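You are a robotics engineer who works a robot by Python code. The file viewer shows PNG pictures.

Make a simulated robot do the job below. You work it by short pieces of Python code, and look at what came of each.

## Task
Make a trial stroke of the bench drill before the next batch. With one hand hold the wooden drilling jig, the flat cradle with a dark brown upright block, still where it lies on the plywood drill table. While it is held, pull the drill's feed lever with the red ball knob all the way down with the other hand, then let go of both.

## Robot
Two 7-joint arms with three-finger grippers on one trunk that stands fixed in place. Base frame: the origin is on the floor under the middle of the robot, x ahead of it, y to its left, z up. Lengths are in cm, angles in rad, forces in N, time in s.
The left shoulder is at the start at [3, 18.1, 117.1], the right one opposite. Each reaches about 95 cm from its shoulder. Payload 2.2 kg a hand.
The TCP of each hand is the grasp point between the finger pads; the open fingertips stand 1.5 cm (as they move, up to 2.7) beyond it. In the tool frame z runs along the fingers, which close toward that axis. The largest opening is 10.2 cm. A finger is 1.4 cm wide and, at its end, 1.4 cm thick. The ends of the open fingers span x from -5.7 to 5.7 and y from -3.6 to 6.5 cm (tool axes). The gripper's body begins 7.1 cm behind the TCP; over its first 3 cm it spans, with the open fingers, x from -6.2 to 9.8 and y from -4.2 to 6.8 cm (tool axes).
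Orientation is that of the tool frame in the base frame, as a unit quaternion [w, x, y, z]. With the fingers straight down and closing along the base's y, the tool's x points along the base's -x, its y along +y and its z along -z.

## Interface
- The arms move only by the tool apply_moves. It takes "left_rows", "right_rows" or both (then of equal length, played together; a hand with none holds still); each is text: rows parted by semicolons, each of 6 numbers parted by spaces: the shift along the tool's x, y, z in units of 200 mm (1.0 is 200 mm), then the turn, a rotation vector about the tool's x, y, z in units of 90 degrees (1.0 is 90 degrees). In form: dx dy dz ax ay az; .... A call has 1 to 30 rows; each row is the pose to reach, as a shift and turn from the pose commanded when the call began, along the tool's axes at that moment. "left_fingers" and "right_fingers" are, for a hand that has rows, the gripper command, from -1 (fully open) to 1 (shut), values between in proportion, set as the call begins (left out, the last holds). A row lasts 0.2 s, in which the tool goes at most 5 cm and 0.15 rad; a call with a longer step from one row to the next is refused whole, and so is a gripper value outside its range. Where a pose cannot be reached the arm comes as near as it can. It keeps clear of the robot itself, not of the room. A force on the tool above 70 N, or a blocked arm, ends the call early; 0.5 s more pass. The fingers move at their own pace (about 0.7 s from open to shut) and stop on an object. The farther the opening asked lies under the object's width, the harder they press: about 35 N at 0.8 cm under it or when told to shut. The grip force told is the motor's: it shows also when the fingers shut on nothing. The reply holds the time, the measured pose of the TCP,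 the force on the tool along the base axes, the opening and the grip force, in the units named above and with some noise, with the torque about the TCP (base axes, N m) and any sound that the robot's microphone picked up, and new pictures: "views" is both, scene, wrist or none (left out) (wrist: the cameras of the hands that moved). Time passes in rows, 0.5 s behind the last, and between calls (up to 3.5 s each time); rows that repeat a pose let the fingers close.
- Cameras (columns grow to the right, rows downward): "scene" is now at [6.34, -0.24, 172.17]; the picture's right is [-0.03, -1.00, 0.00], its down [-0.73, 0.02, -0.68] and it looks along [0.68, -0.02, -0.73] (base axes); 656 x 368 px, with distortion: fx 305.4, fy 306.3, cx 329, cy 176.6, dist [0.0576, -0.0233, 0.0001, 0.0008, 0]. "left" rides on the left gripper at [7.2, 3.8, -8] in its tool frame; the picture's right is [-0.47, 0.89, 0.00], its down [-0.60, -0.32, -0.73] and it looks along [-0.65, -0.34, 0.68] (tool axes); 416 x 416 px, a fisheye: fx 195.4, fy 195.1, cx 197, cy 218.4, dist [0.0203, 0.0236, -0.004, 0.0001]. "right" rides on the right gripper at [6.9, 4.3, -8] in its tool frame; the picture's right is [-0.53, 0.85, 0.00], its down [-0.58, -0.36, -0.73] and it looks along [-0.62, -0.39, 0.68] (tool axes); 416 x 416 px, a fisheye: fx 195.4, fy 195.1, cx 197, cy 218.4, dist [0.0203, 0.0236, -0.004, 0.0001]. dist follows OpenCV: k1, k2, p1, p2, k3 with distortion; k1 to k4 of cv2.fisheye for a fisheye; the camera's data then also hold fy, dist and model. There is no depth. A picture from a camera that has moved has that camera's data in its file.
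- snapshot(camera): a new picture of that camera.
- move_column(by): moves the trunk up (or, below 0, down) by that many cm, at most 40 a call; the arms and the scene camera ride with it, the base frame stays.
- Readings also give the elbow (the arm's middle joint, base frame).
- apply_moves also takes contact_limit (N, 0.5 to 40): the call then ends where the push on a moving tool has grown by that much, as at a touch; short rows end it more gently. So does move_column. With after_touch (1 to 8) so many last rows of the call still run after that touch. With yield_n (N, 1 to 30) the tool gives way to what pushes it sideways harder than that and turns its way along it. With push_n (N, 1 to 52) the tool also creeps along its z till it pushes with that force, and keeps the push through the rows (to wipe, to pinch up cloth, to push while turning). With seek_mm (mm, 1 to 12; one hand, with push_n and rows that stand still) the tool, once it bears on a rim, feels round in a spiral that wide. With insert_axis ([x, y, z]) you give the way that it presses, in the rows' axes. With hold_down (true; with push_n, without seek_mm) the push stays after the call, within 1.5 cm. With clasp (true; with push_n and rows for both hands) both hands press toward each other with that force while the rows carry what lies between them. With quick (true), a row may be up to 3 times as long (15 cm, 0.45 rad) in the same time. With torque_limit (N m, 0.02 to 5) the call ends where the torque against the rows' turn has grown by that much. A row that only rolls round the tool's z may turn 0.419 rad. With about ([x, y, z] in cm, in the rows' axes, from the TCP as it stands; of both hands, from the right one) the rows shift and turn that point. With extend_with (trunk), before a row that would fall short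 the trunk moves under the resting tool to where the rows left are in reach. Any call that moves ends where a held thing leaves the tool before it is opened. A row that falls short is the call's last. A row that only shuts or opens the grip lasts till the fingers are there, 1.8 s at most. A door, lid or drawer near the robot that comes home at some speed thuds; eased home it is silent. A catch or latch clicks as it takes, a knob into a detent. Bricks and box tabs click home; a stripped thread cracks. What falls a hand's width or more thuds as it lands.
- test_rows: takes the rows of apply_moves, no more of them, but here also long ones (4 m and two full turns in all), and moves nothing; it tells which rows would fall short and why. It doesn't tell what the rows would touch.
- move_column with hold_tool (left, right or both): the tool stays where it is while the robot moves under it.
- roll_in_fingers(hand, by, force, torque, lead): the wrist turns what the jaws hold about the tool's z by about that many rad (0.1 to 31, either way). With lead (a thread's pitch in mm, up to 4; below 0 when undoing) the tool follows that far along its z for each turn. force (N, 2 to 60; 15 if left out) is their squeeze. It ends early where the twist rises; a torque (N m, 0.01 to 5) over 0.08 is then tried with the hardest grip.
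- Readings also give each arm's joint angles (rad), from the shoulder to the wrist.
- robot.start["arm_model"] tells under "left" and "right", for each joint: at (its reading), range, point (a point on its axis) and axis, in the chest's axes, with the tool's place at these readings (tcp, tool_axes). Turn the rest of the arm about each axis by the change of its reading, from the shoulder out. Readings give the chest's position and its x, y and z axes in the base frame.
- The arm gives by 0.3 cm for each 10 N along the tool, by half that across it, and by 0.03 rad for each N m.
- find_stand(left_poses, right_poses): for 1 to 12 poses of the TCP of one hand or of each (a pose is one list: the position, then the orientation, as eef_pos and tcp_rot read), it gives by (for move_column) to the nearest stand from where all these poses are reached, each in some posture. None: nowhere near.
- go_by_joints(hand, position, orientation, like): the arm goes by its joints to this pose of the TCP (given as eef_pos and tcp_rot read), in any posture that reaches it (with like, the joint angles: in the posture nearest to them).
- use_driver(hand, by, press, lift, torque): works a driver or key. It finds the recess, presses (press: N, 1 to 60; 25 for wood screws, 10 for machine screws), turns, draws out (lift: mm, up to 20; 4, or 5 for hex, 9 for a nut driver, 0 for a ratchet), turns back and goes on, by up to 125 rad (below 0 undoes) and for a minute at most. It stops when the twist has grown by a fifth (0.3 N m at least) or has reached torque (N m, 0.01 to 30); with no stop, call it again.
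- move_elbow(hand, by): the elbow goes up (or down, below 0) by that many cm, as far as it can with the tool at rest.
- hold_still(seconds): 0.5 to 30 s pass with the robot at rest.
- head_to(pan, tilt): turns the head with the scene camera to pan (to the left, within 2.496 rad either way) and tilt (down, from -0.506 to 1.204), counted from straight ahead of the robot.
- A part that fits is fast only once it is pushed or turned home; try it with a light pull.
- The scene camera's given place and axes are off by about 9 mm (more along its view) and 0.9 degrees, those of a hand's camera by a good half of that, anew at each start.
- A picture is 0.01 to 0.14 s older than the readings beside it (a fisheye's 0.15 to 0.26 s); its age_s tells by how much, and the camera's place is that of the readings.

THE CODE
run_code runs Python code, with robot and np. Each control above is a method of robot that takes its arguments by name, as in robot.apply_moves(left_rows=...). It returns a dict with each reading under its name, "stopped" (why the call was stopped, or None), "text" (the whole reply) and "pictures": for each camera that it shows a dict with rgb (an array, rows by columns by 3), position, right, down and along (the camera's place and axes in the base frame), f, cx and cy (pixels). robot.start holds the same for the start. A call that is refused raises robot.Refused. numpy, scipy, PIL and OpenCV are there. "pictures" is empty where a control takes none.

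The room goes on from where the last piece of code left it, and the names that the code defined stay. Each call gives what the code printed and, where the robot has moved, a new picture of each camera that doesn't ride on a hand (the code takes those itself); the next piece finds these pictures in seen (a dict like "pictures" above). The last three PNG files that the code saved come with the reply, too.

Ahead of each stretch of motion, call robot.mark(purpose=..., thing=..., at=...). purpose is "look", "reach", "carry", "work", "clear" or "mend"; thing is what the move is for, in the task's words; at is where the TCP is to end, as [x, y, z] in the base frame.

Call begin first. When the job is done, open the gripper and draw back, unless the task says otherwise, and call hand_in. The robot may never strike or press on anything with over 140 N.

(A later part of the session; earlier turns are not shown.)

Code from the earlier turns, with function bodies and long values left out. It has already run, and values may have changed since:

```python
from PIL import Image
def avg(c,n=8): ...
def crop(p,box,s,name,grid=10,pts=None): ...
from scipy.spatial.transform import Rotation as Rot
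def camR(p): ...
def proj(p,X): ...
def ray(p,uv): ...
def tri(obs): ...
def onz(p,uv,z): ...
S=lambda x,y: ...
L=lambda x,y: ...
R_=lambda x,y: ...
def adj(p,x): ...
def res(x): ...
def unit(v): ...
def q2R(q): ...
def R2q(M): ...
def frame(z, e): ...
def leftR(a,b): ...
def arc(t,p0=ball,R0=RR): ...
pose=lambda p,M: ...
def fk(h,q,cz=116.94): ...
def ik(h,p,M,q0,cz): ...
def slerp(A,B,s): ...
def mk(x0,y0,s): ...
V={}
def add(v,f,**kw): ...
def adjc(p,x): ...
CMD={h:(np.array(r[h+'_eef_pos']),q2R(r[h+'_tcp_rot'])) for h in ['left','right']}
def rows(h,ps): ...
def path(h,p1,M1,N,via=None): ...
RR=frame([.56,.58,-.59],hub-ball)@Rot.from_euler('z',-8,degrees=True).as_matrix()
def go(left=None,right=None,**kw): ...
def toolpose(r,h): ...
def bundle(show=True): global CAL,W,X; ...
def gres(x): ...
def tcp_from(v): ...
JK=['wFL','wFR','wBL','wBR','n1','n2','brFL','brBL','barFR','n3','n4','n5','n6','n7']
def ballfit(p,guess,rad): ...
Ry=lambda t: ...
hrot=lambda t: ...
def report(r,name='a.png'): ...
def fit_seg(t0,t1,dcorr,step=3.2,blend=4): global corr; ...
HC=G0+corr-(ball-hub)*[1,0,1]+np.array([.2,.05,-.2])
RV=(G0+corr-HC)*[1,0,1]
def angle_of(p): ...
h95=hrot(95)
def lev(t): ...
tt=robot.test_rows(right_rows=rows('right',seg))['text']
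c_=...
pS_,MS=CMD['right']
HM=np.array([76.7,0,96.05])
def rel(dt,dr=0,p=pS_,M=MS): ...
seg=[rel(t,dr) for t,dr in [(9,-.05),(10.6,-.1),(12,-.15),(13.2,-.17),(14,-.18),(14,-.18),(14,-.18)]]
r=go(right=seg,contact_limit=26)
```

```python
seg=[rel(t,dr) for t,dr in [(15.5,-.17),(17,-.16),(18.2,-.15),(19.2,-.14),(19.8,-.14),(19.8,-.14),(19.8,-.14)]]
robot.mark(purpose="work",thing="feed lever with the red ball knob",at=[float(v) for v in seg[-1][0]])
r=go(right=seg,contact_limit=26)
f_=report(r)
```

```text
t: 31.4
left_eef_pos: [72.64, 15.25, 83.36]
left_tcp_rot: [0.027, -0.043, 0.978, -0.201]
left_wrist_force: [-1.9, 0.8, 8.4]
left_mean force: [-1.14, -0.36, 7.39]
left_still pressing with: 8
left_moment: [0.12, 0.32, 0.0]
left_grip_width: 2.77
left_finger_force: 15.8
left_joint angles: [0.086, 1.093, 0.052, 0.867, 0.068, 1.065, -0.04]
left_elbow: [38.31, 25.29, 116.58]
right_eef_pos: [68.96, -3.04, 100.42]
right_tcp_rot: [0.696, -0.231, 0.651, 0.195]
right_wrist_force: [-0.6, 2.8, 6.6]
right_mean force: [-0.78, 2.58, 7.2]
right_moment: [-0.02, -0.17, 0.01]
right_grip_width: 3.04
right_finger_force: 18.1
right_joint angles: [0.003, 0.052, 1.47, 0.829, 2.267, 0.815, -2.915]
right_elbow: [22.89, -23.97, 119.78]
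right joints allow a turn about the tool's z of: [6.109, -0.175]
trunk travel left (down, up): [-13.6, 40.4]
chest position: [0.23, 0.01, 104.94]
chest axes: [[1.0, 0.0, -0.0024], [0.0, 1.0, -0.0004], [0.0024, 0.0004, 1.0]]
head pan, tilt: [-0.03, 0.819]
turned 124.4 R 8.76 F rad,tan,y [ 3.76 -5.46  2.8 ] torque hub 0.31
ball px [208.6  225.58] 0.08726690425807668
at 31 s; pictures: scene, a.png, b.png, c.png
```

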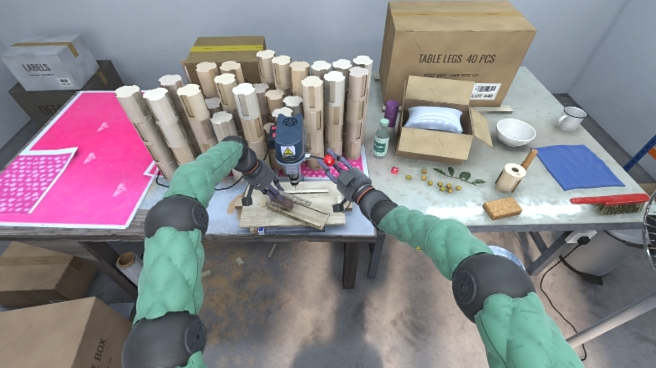

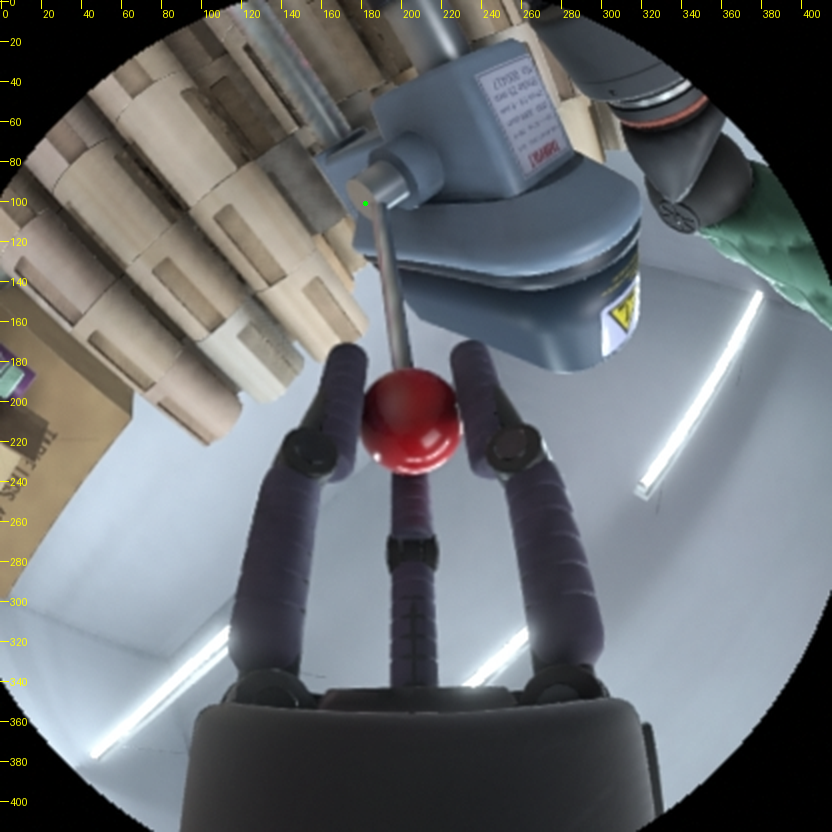

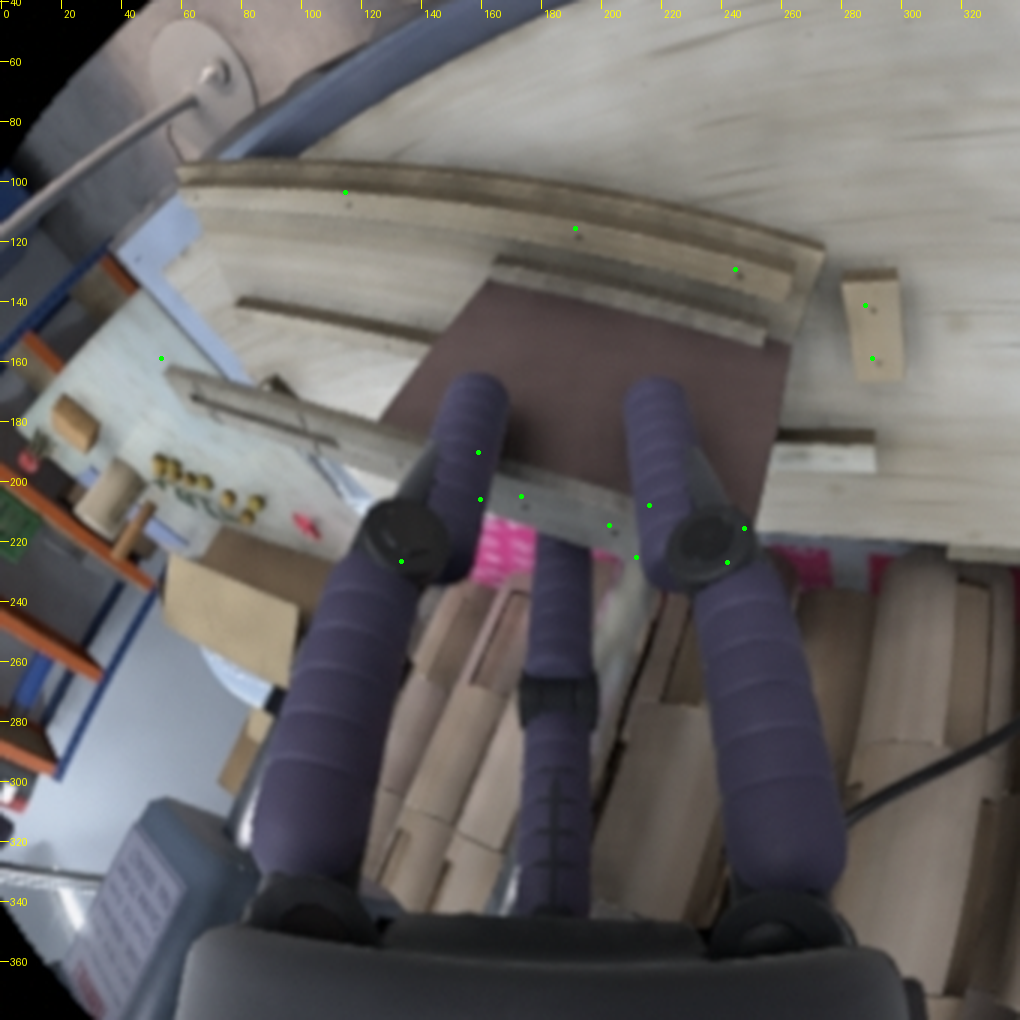

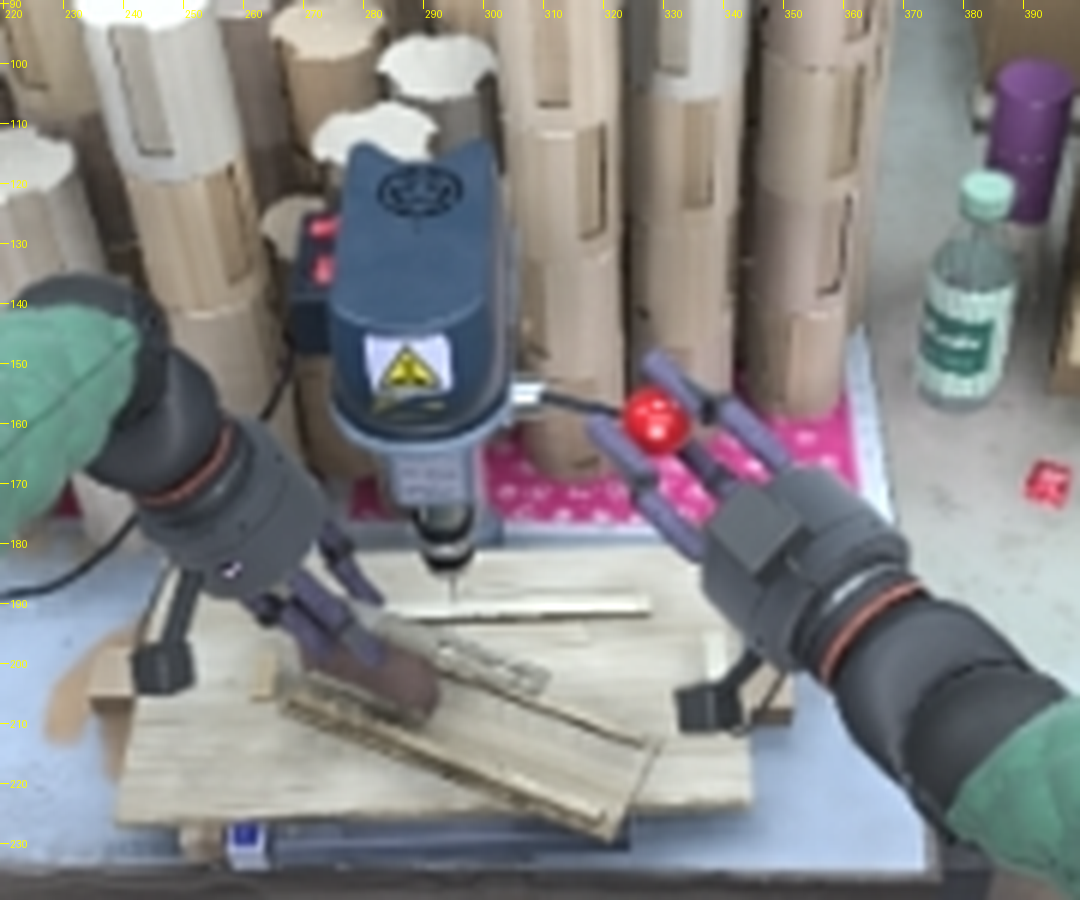

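```python
def rel2(t):
    p,M=rel(t,-.14+.08*min(1,(t-19.8)/6)); return p+[0,.05*min(1,(t-19.8)/6),0],M@Rot.from_euler('z',.25*(t-19.8),degrees=True).as_matrix()
ts=np.linspace(19.8,70,29)[1:];seg=[rel2(t) for t in ts]
tt=robot.test_rows(right_rows=rows('right',seg))['text'];print(tt)
if 'every row' in tt:
    robot.mark(purpose="work",thing="feed lever with the red ball knob",at=[float(v) for v in seg[-1][0]])
    r=go(right=seg,contact_limit=20)
    g_=report(r)
```

```text
every row is in reach
t: 34.4
left_eef_pos: [72.68, 15.23, 83.34]
left_tcp_rot: [0.024, -0.045, 0.978, -0.201]
left_wrist_force: [-1.8, -0.7, 9.9]
left_still pressing with: 8
left_moment: [0.16, 0.4, 0.02]
left_grip_width: 2.77
left_finger_force: 15.8
left_joint angles: [0.084, 1.098, 0.049, 0.86, 0.065, 1.073, -0.035]
left_elbow: [38.15, 25.37, 116.05]
right_eef_pos: [68.45, -3.1, 99.75]
right_tcp_rot: [0.697, -0.203, 0.651, 0.221]
right_wrist_force: [0.2, 3.5, 1.0]
right_moment: [0.1, 0.13, -0.01]
right_grip_width: 3.04
right_finger_force: 18.0
right_joint angles: [0.01, 0.065, 1.484, 0.833, 2.29, 0.859, -2.875]
right_elbow: [22.81, -23.37, 119.56]
right joints allow a turn about the tool's z of: [6.109, -0.175]
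trunk travel left (down, up): [-13.6, 40.4]
chest position: [0.28, 0.01, 104.92]
chest axes: [[1.0, 0.0001, -0.0027], [-0.0001, 1.0, -0.0004], [0.0027, 0.0004, 1.0]]
head pan, tilt: [-0.03, 0.819]
heard: thud
stopped in row 12 (right hand): the force on the tool changed by as much as was asked; the commanded pose now lies on the row's line, as far along as the tool got
turned 129.8 R 8.91 F rad,tan,y [ 0.22 -0.99  3.5 ] torque hub 0.22
ball px [208.82 217.53] 0.09809242986533837
at 34 s; pictures: scene, a.png, b.png, c.png
```

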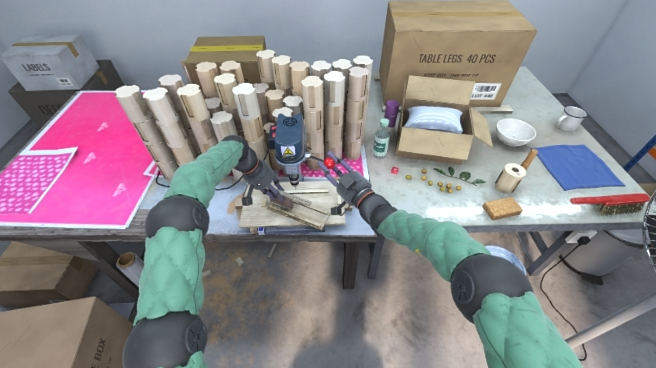

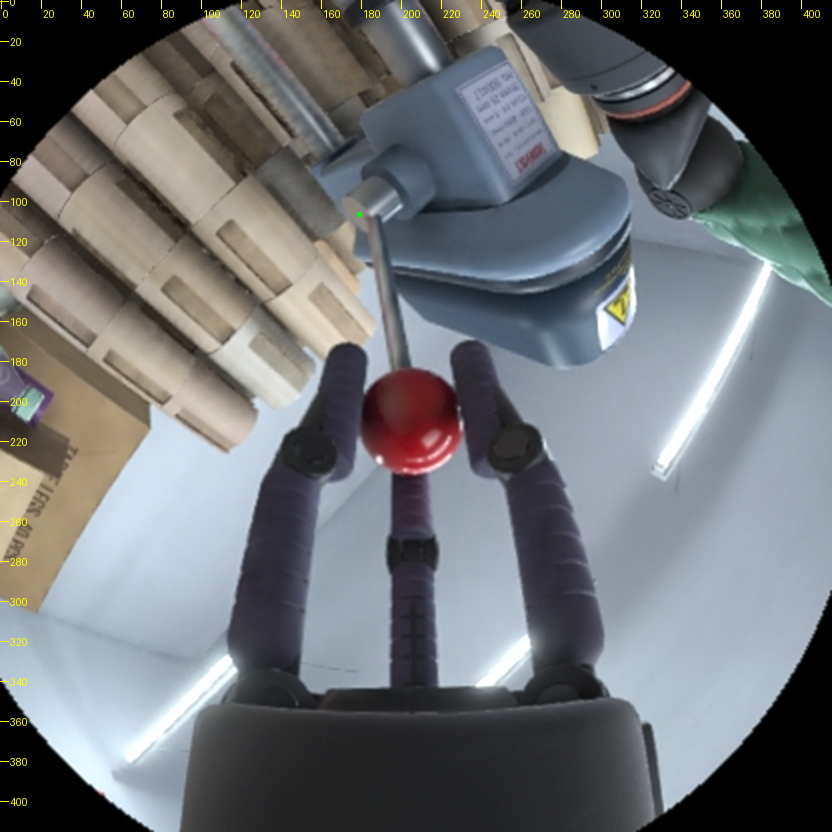

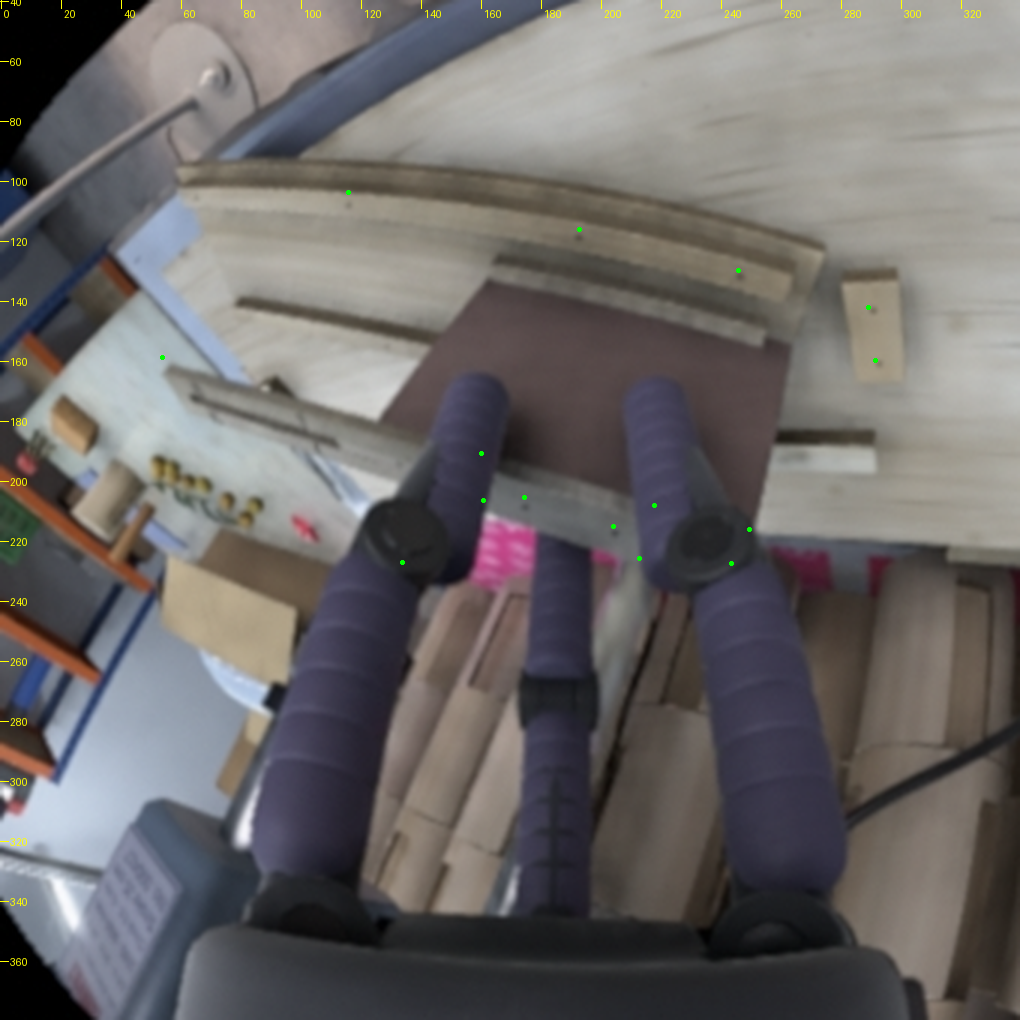

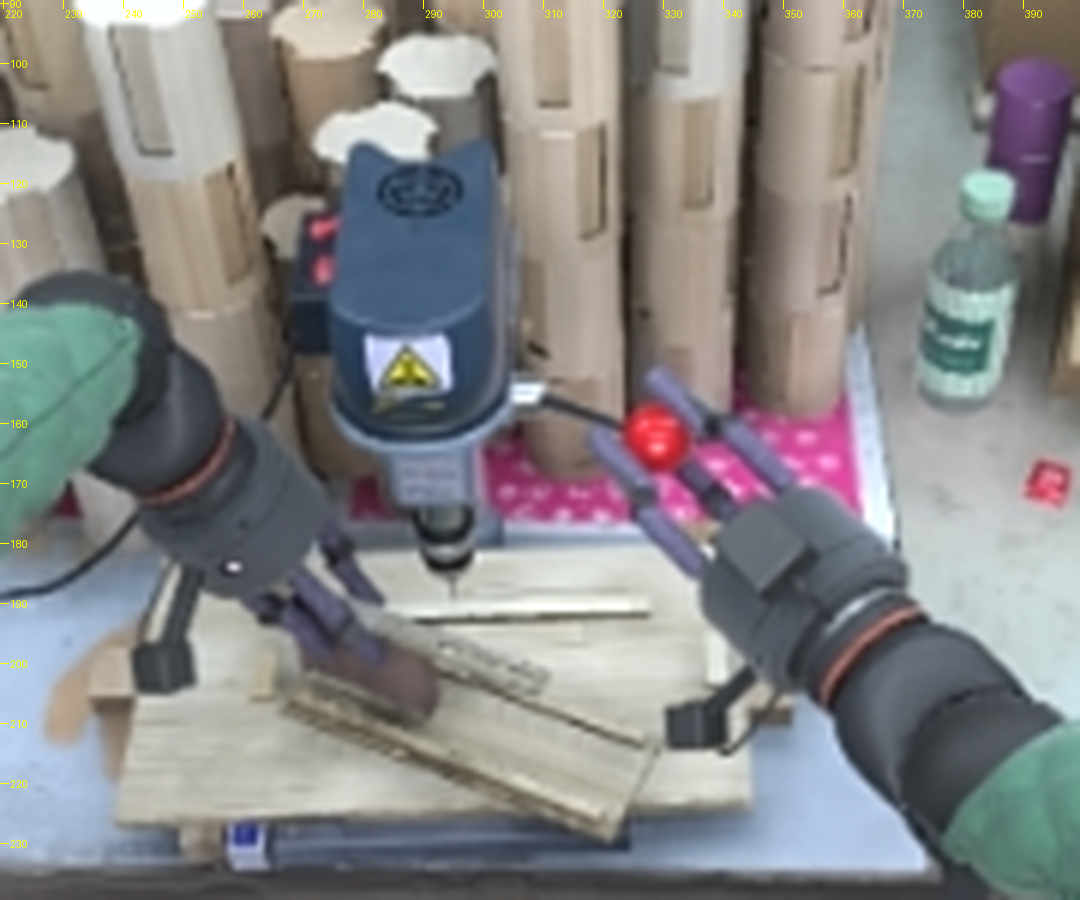

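```python
pS2,MS2=CMD['right']
seg=[rel(t,-.1*min(1,t/5),pS2,MS2) for t in [2,4,5.5,6.7,7.7,8.5,9,9,9,9]]
robot.mark(purpose="work",thing="feed lever with the red ball knob",at=[float(v) for v in seg[-1][0]])
r=go(right=seg,contact_limit=32)
h_=report(r)
```

```text
t: 36.5
left_eef_pos: [72.66, 15.25, 83.35]
left_tcp_rot: [0.024, -0.045, 0.978, -0.201]
left_wrist_force: [-2.1, 0.2, 7.9]
left_mean force: [-1.14, -0.35, 7.9]
left_still pressing with: 8
left_moment: [0.08, 0.32, 0.01]
left_grip_width: 2.77
left_finger_force: 15.2
left_joint angles: [0.084, 1.1, 0.049, 0.859, 0.066, 1.073, -0.037]
left_elbow: [38.31, 25.19, 116.0]
right_eef_pos: [68.43, -3.25, 99.17]
right_tcp_rot: [0.704, -0.207, 0.643, 0.218]
right_wrist_force: [-1.7, 4.9, 14.2]
right_mean force: [-1.67, 5.26, 12.42]
right_moment: [0.0, 0.04, 0.18]
right_grip_width: 3.04
right_finger_force: 17.6
right_joint angles: [0.021, 0.08, 1.496, 0.819, 2.292, 0.89, -2.901]
right_elbow: [23.19, -23.46, 118.99]
right joints allow a turn about the tool's z of: [6.109, -0.175]
trunk travel left (down, up): [-13.6, 40.4]
chest position: [0.21, 0.08, 105.09]
chest axes: [[1.0, 0.0, -0.0018], [0.0, 1.0, -0.0007], [0.0018, 0.0007, 1.0]]
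head pan, tilt: [-0.03, 0.819]
turned 133.3 R 8.71 F rad,tan,y [  6.56 -12.71   4.9 ] torque hub 1.15
ball px [205.89 221.79] 0.07294932045937765
at 37 s; pictures: scene, a.png, b.png, c.png
```

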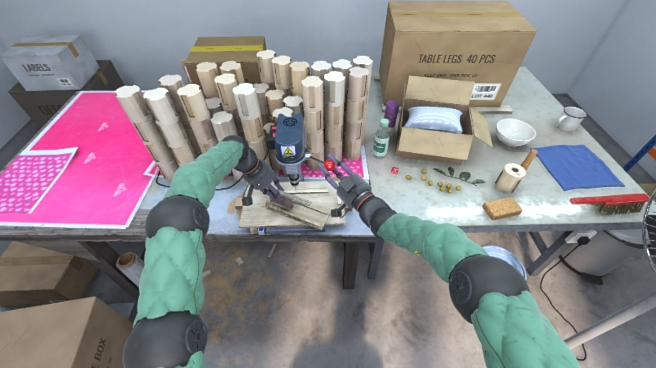

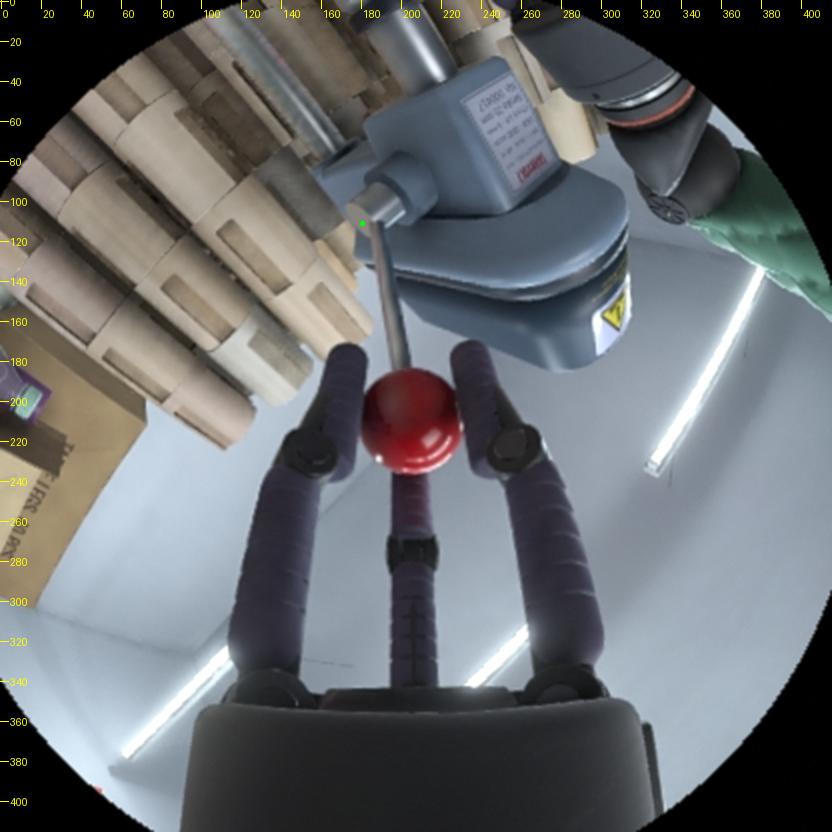

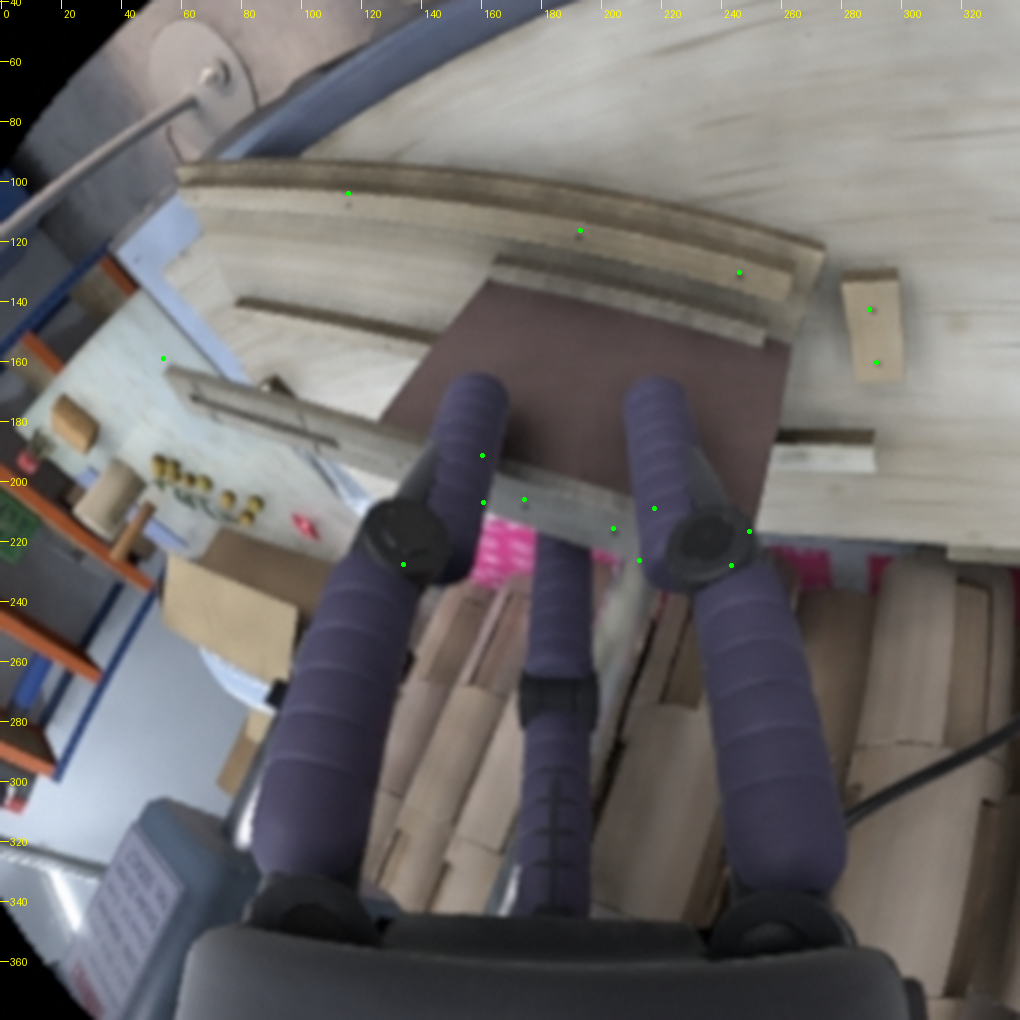

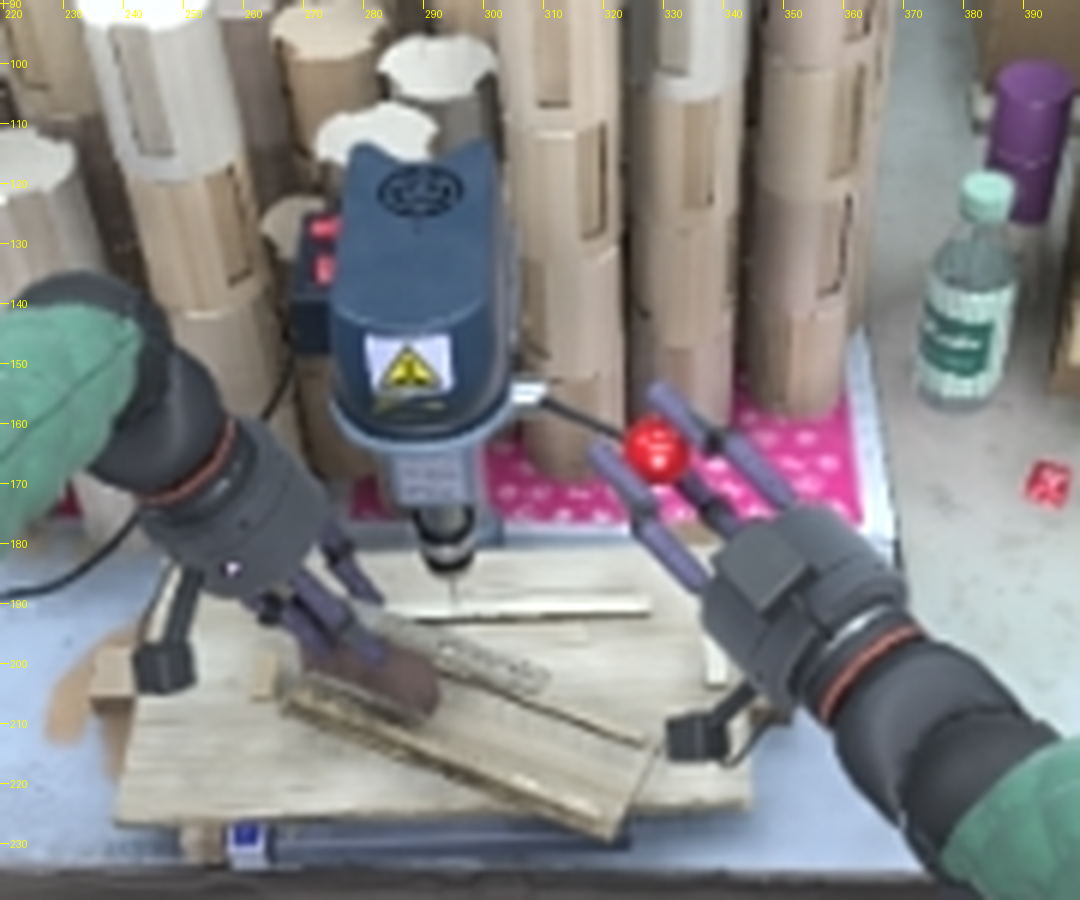

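```python
def back(t,dr=0):
    R=np.interp(t,[0,40,90,110,130,140],[8.45,8.38,8.55,8.72,9.0,9.0])+dr;a=np.radians(63.8-t)
    p=np.array([HM[0]+R*np.sin(a),np.interp(t,[0,130],[-2.9,-3.02]),HM[2]+R*np.cos(a)])
    M=Ry(min(hrot(t),h95))@RR
    if t>80: M=slerp(M,MS2,min(1,(t-80)/55))
    return p,M
ts=[137,134,130]+list(np.arange(125,54,-5))+[51,48]
seg=[back(t) for t in ts];print(CMD['right'][0],seg[0][0])
tt=robot.test_rows(right_rows=rows('right',seg))['text'];print(tt)
if 'every row' in tt:
    robot.mark(purpose="work",thing="feed lever with the red ball knob",at=[float(v) for v in seg[-1][0]])
    r=go(right=seg)
    i_=report(r)
```

```text
[68.07 -3.1  98.39] [68.08 -3.02 98.65]
every row is in reach
t: 41.0
left_eef_pos: [72.68, 15.24, 83.34]
left_tcp_rot: [0.024, -0.044, 0.978, -0.2]
left_wrist_force: [-2.4, 0.1, 8.1]
left_still pressing with: 8
left_moment: [0.12, 0.39, 0.01]
left_grip_width: 2.77
left_finger_force: 15.5
left_joint angles: [0.084, 1.094, 0.051, 0.864, 0.065, 1.072, -0.035]
left_elbow: [38.08, 25.27, 116.06]
right_eef_pos: [78.88, -3.11, 104.02]
right_tcp_rot: [0.606, -0.205, 0.734, 0.226]
right_wrist_force: [2.0, 2.1, 3.8]
right_moment: [0.14, 0.13, 0.01]
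right_grip_width: 2.98
right_finger_force: 17.9
right_joint angles: [-0.047, 0.391, 0.972, 0.773, 1.88, 0.496, -2.327]
right_elbow: [29.1, -23.12, 121.67]
right joints allow a turn about the tool's z of: [5.585, -1.222]
trunk travel left (down, up): [-13.6, 40.4]
chest position: [0.31, 0.07, 105.07]
chest axes: [[1.0, 0.0, -0.0033], [0.0, 1.0, -0.0003], [0.0033, 0.0003, 1.0]]
head pan, tilt: [-0.03, 0.819]
turned 47.6 R 8.22 F rad,tan,y [ 4.21 -0.86  2.1 ] torque hub 0.2
ball px [207.52 213.59] 0.11222068348495945
at 41 s; pictures: scene, a.png, b.png, c.png
```

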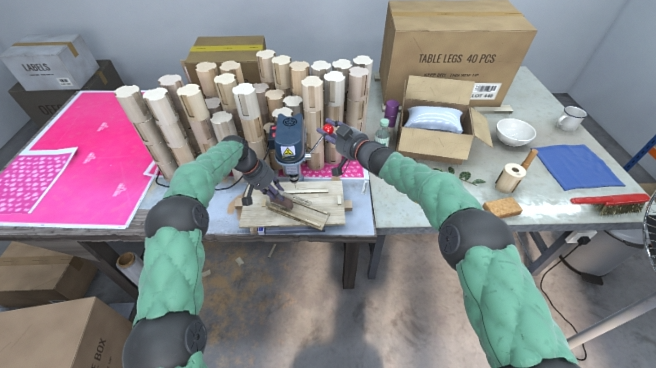

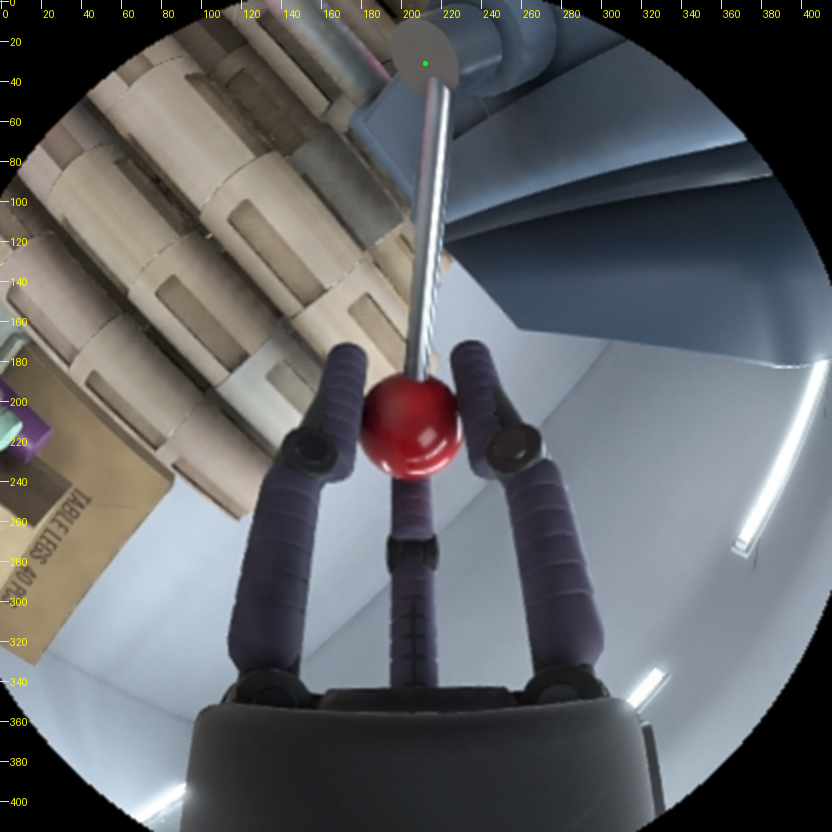

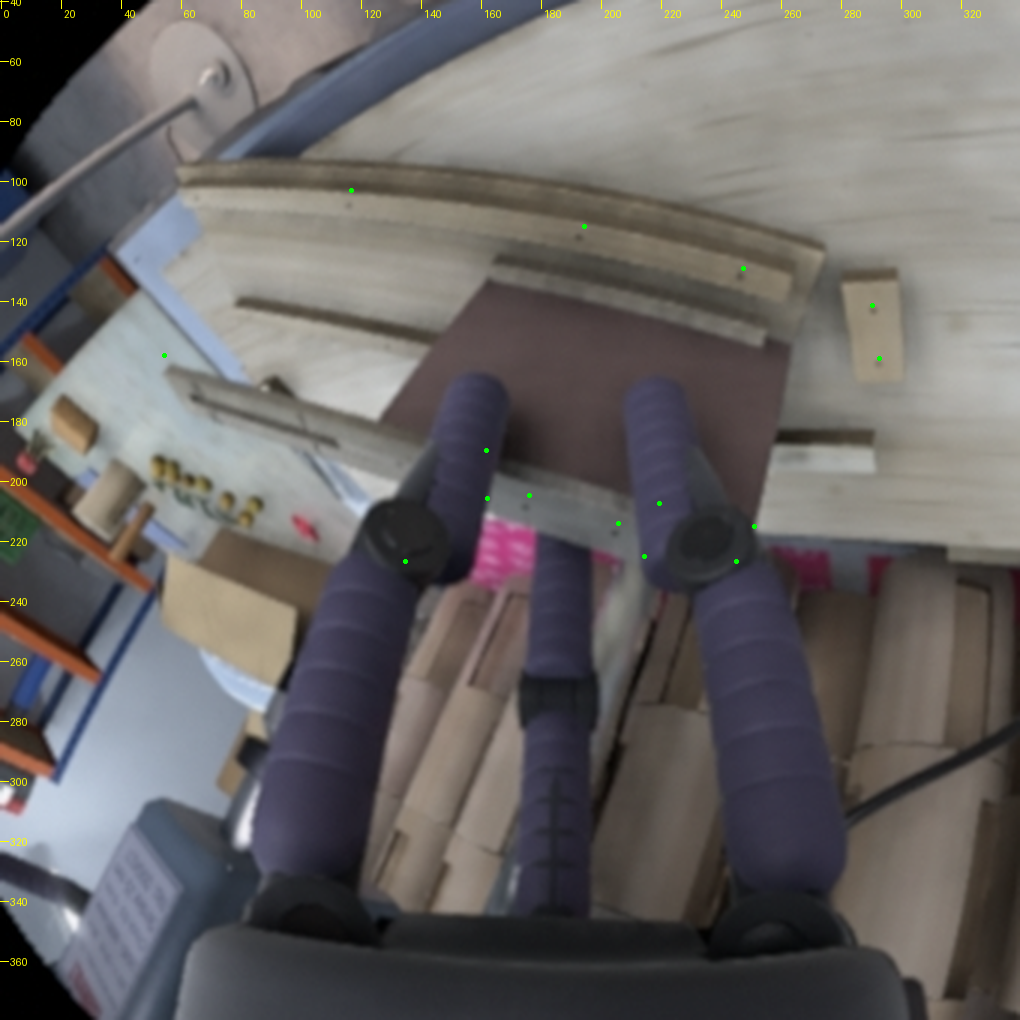

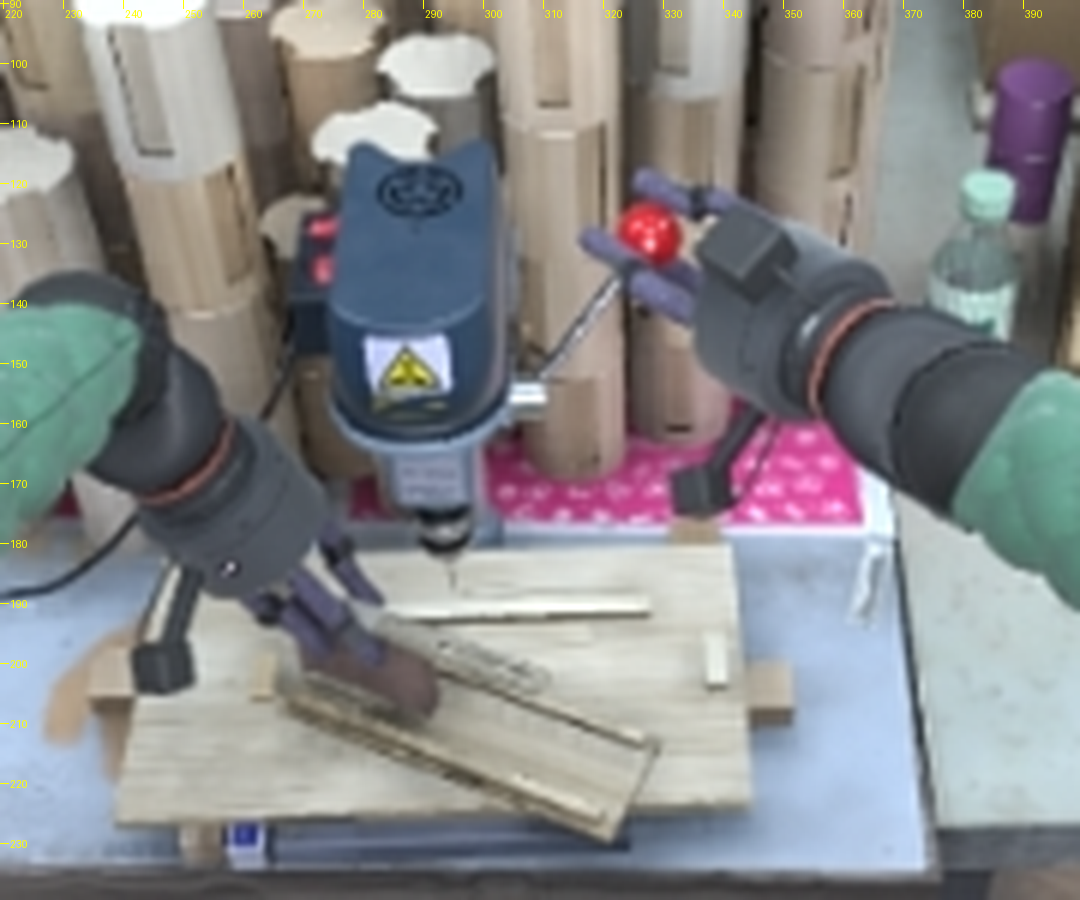

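```python
ts=[45,41,36,31,26,21,17,13,10,7.5,5.5,4,3,2.3,1.8]
seg=[(back(t,.08)[0]+[0,.05,0],back(t)[1]) for t in ts]
robot.mark(purpose="work",thing="feed lever with the red ball knob",at=[float(v) for v in seg[-1][0]])
r=go(right=seg)
j_=report(r)
```

```text
t: 44.4
left_eef_pos: [72.67, 15.24, 83.35]
left_tcp_rot: [0.024, -0.045, 0.978, -0.2]
left_wrist_force: [-1.1, 0.8, 7.6]
left_still pressing with: 8
left_moment: [0.13, 0.27, -0.02]
left_grip_width: 2.77
left_finger_force: 15.7
left_joint angles: [0.086, 1.096, 0.051, 0.862, 0.066, 1.07, -0.037]
left_elbow: [38.2, 25.05, 116.02]
right_eef_pos: [84.07, -3.01, 99.91]
right_tcp_rot: [0.37, -0.136, 0.877, 0.273]
right_wrist_force: [-5.4, -0.8, 7.3]
right_moment: [0.01, -0.1, 0.12]
right_grip_width: 2.98
right_finger_force: 17.8
right_joint angles: [-0.068, 1.018, 0.038, 0.874, 0.569, 0.607, -0.735]
right_elbow: [37.04, -21.41, 120.63]
right joints allow a turn about the tool's z of: [3.665, -2.269]
trunk travel left (down, up): [-13.6, 40.4]
chest position: [0.32, 0.01, 104.99]
chest axes: [[1.0, 0.0, -0.0026], [0.0, 1.0, -0.0001], [0.0026, 0.0001, 1.0]]
head pan, tilt: [-0.03, 0.819]
turned 0.6 R 8.38 F rad,tan,y [-1.52  8.95 -0.8 ] torque hub -0.85
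ball px [206.27 214.85] 0.12349545904232757
at 44 s; pictures: scene, a.png, b.png, c.png
```

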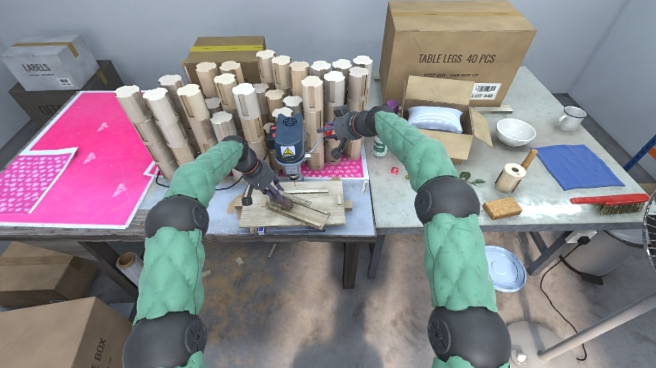

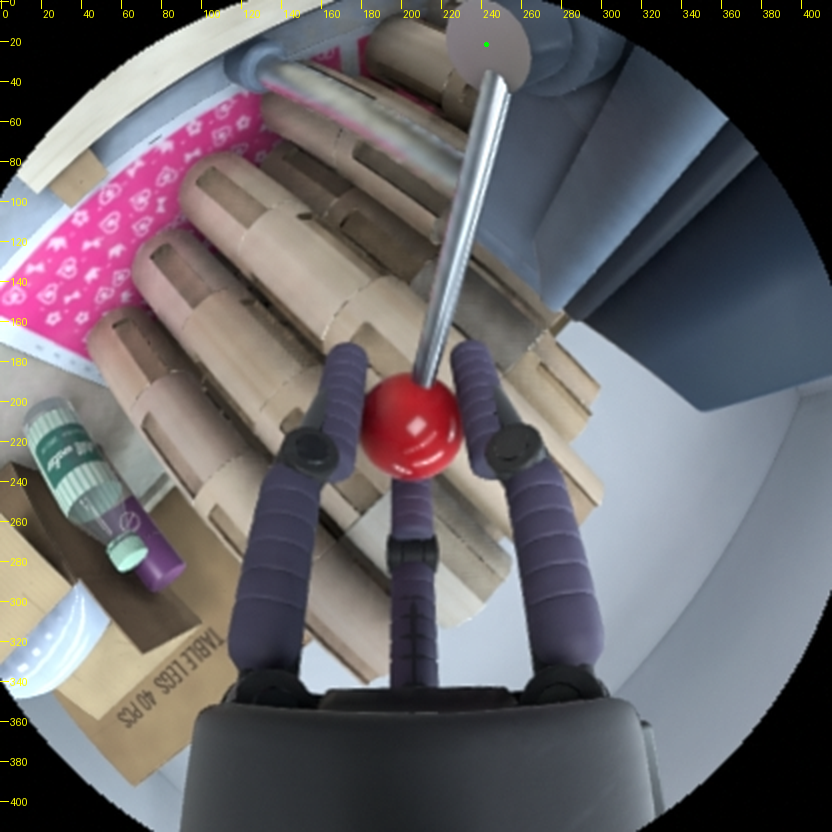

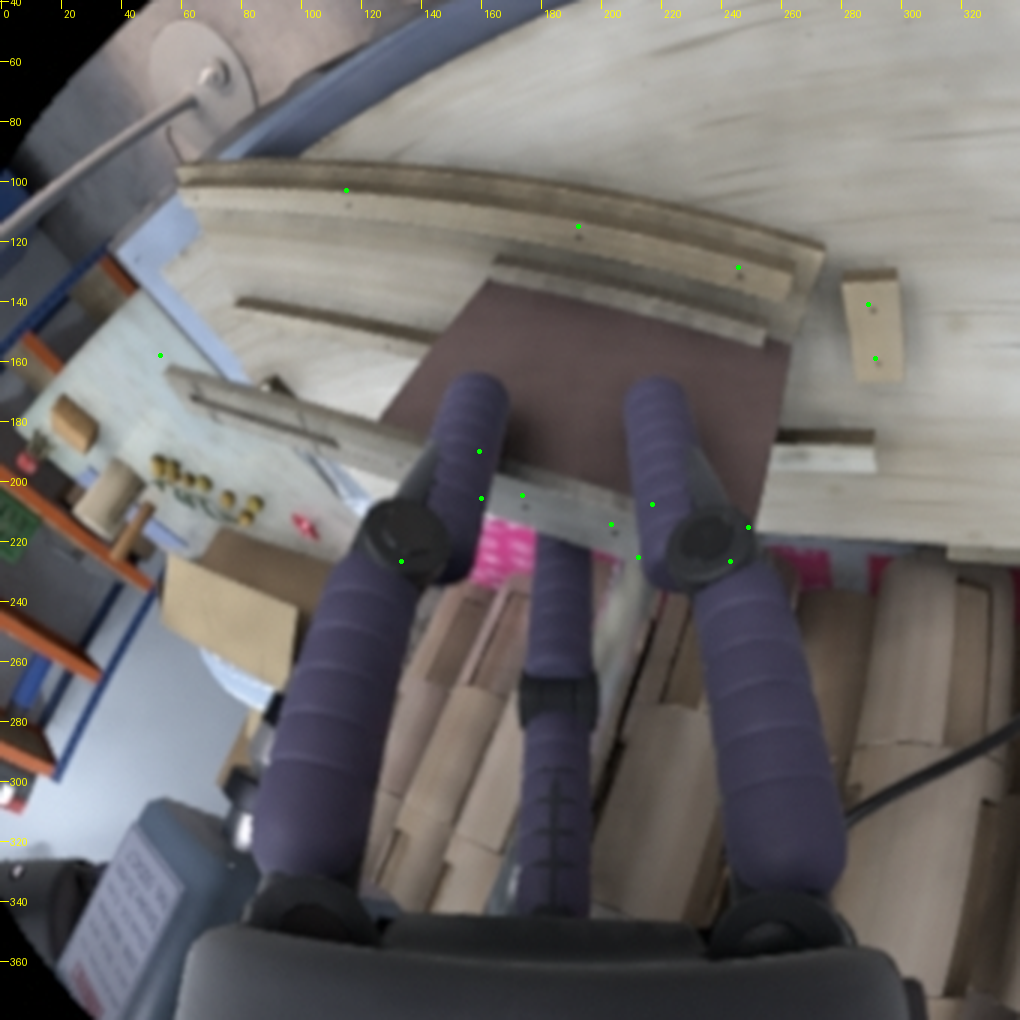

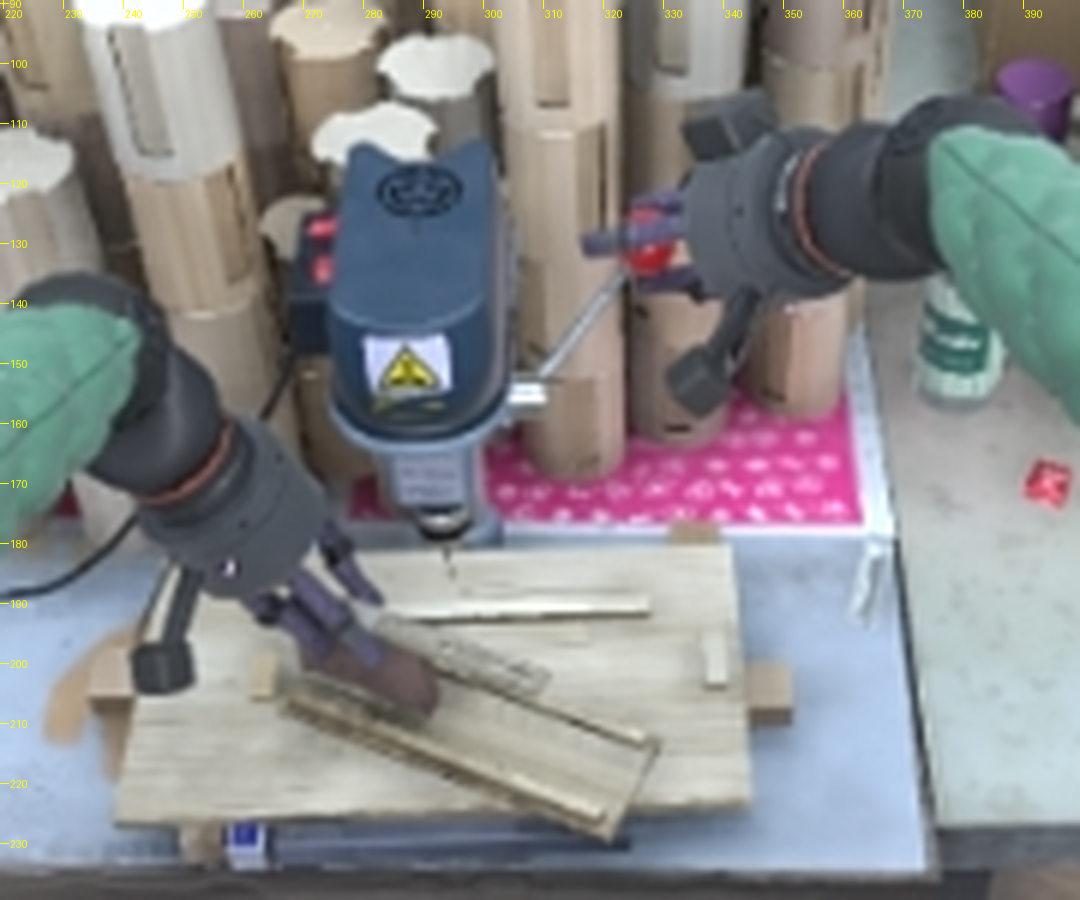

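```python
pL,ML=CMD['left'];pR,MR=CMD['right']
endL=np.array([60,24,99.]);endR=np.array([66,-17,113.])
robot.mark(purpose="clear",thing="feed lever's red ball knob and wooden drilling jig",at=[float(v) for v in pR])
r=go([(pL,ML)]*2,[(pR,MR)]*2,left_fingers=-.37,right_fingers=-.4)
if r['left_grip_width']>6 and r['right_grip_width']>6:
    def cubic(p0,c1,c2,p1,M,N):
        out=[]
        for i in range(1,N+1):
            s=i/N;s=s*s*(3-2*s);out.append(((1-s)**3*p0+3*s*(1-s)**2*c1+3*s*s*(1-s)*c2+s**3*p1,M))
        return out
    sl=cubic(pL,pL-7*ML[:,2],pL-12*ML[:,2]+[-3,1,0],endL,ML,14)
    sr=cubic(pR,pR-7*MR[:,2],pR-15*MR[:,2],endR,MR,14)
    robot.mark(purpose="clear",thing="feed lever's red ball knob and wooden drilling jig",at=[float(v) for v in endR])
    r=go(sl,sr)
pS=avg('scene',6);crop(pS,(225,100,365,240),7,'a.png')
Image.fromarray(np.vstack([V['s2']['rgb'],pS['rgb']])).resize((1181,1325),Image.LANCZOS).save('b.png')
pL_=avg('left',3);w=adjc(pL_,CAL['l']);crop(w,(60,60,340,340),4,'c.png',20,proj(w,np.array([X[k] for k in JK+['bit']])))
```

```text
t: 46.1
left_eef_pos: [72.66, 15.14, 82.71]
left_tcp_rot: [0.025, -0.043, 0.978, -0.2]
left_wrist_force: [0.8, 0.1, 0.4]
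left_mean force: [-0.45, -0.37, 2.58]
left_moment: [-0.04, 0.0, -0.04]
left_grip_width: 6.74
left_finger_force: 0.1
left_joint angles: [0.086, 1.084, 0.061, 0.881, 0.066, 1.047, -0.042]
left_elbow: [37.9, 25.3, 116.27]
right_eef_pos: [84.06, -2.92, 100.03]
right_tcp_rot: [0.37, -0.137, 0.877, 0.273]
right_wrist_force: [0.1, -0.2, 0.6]
right_mean force: [0.59, 0.42, -0.93]
right_moment: [0.01, 0.0, 0.0]
right_grip_width: 6.91
right_finger_force: 0.0
right_joint angles: [-0.068, 1.007, 0.042, 0.883, 0.571, 0.604, -0.737]
right_elbow: [36.81, -21.35, 121.05]
left joints allow a turn about the tool's z of: [2.967, -2.967]
right joints allow a turn about the tool's z of: [3.665, -2.269]
trunk travel left (down, up): [-13.5, 40.5]
chest position: [0.51, -0.02, 104.94]
chest axes: [[1.0, 0.0, -0.0047], [0.0, 1.0, -0.0003], [0.0047, 0.0003, 1.0]]
head pan, tilt: [-0.03, 0.819]
t: 49.3
left_eef_pos: [59.86, 23.9, 98.59]
left_tcp_rot: [0.027, -0.042, 0.978, -0.201]
left_wrist_force: [-0.3, -0.7, 0.4]
left_moment: [0.0, 0.01, -0.02]
left_grip_width: 6.74
left_finger_force: 0.0
left_joint angles: [0.157, 0.482, 0.131, 1.384, 0.07, 1.082, -0.113]
left_elbow: [25.24, 31.91, 131.47]
right_eef_pos: [66.12, -17.18, 112.24]
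right_tcp_rot: [0.367, -0.135, 0.879, 0.274]
right_wrist_force: [-0.8, 0.3, 0.8]
right_moment: [0.02, 0.0, -0.01]
right_grip_width: 6.91
right_finger_force: 0.1
right_joint angles: [0.089, 0.269, 0.173, 1.52, 0.689, 0.672, -0.953]
right_elbow: [19.13, -31.05, 135.83]
left joints allow a turn about the tool's z of: [2.793, -3.142]
right joints allow a turn about the tool's z of: [3.84, -2.094]
trunk travel left (down, up): [-13.5, 40.5]
chest position: [0.41, -0.06, 104.96]
chest axes: [[1.0, 0.0, -0.0032], [0.0, 1.0, -0.0001], [0.0032, 0.0001, 1.0]]
head pan, tilt: [-0.03, 0.819]
at 49 s; pictures: scene, a.png, b.png, c.png
```

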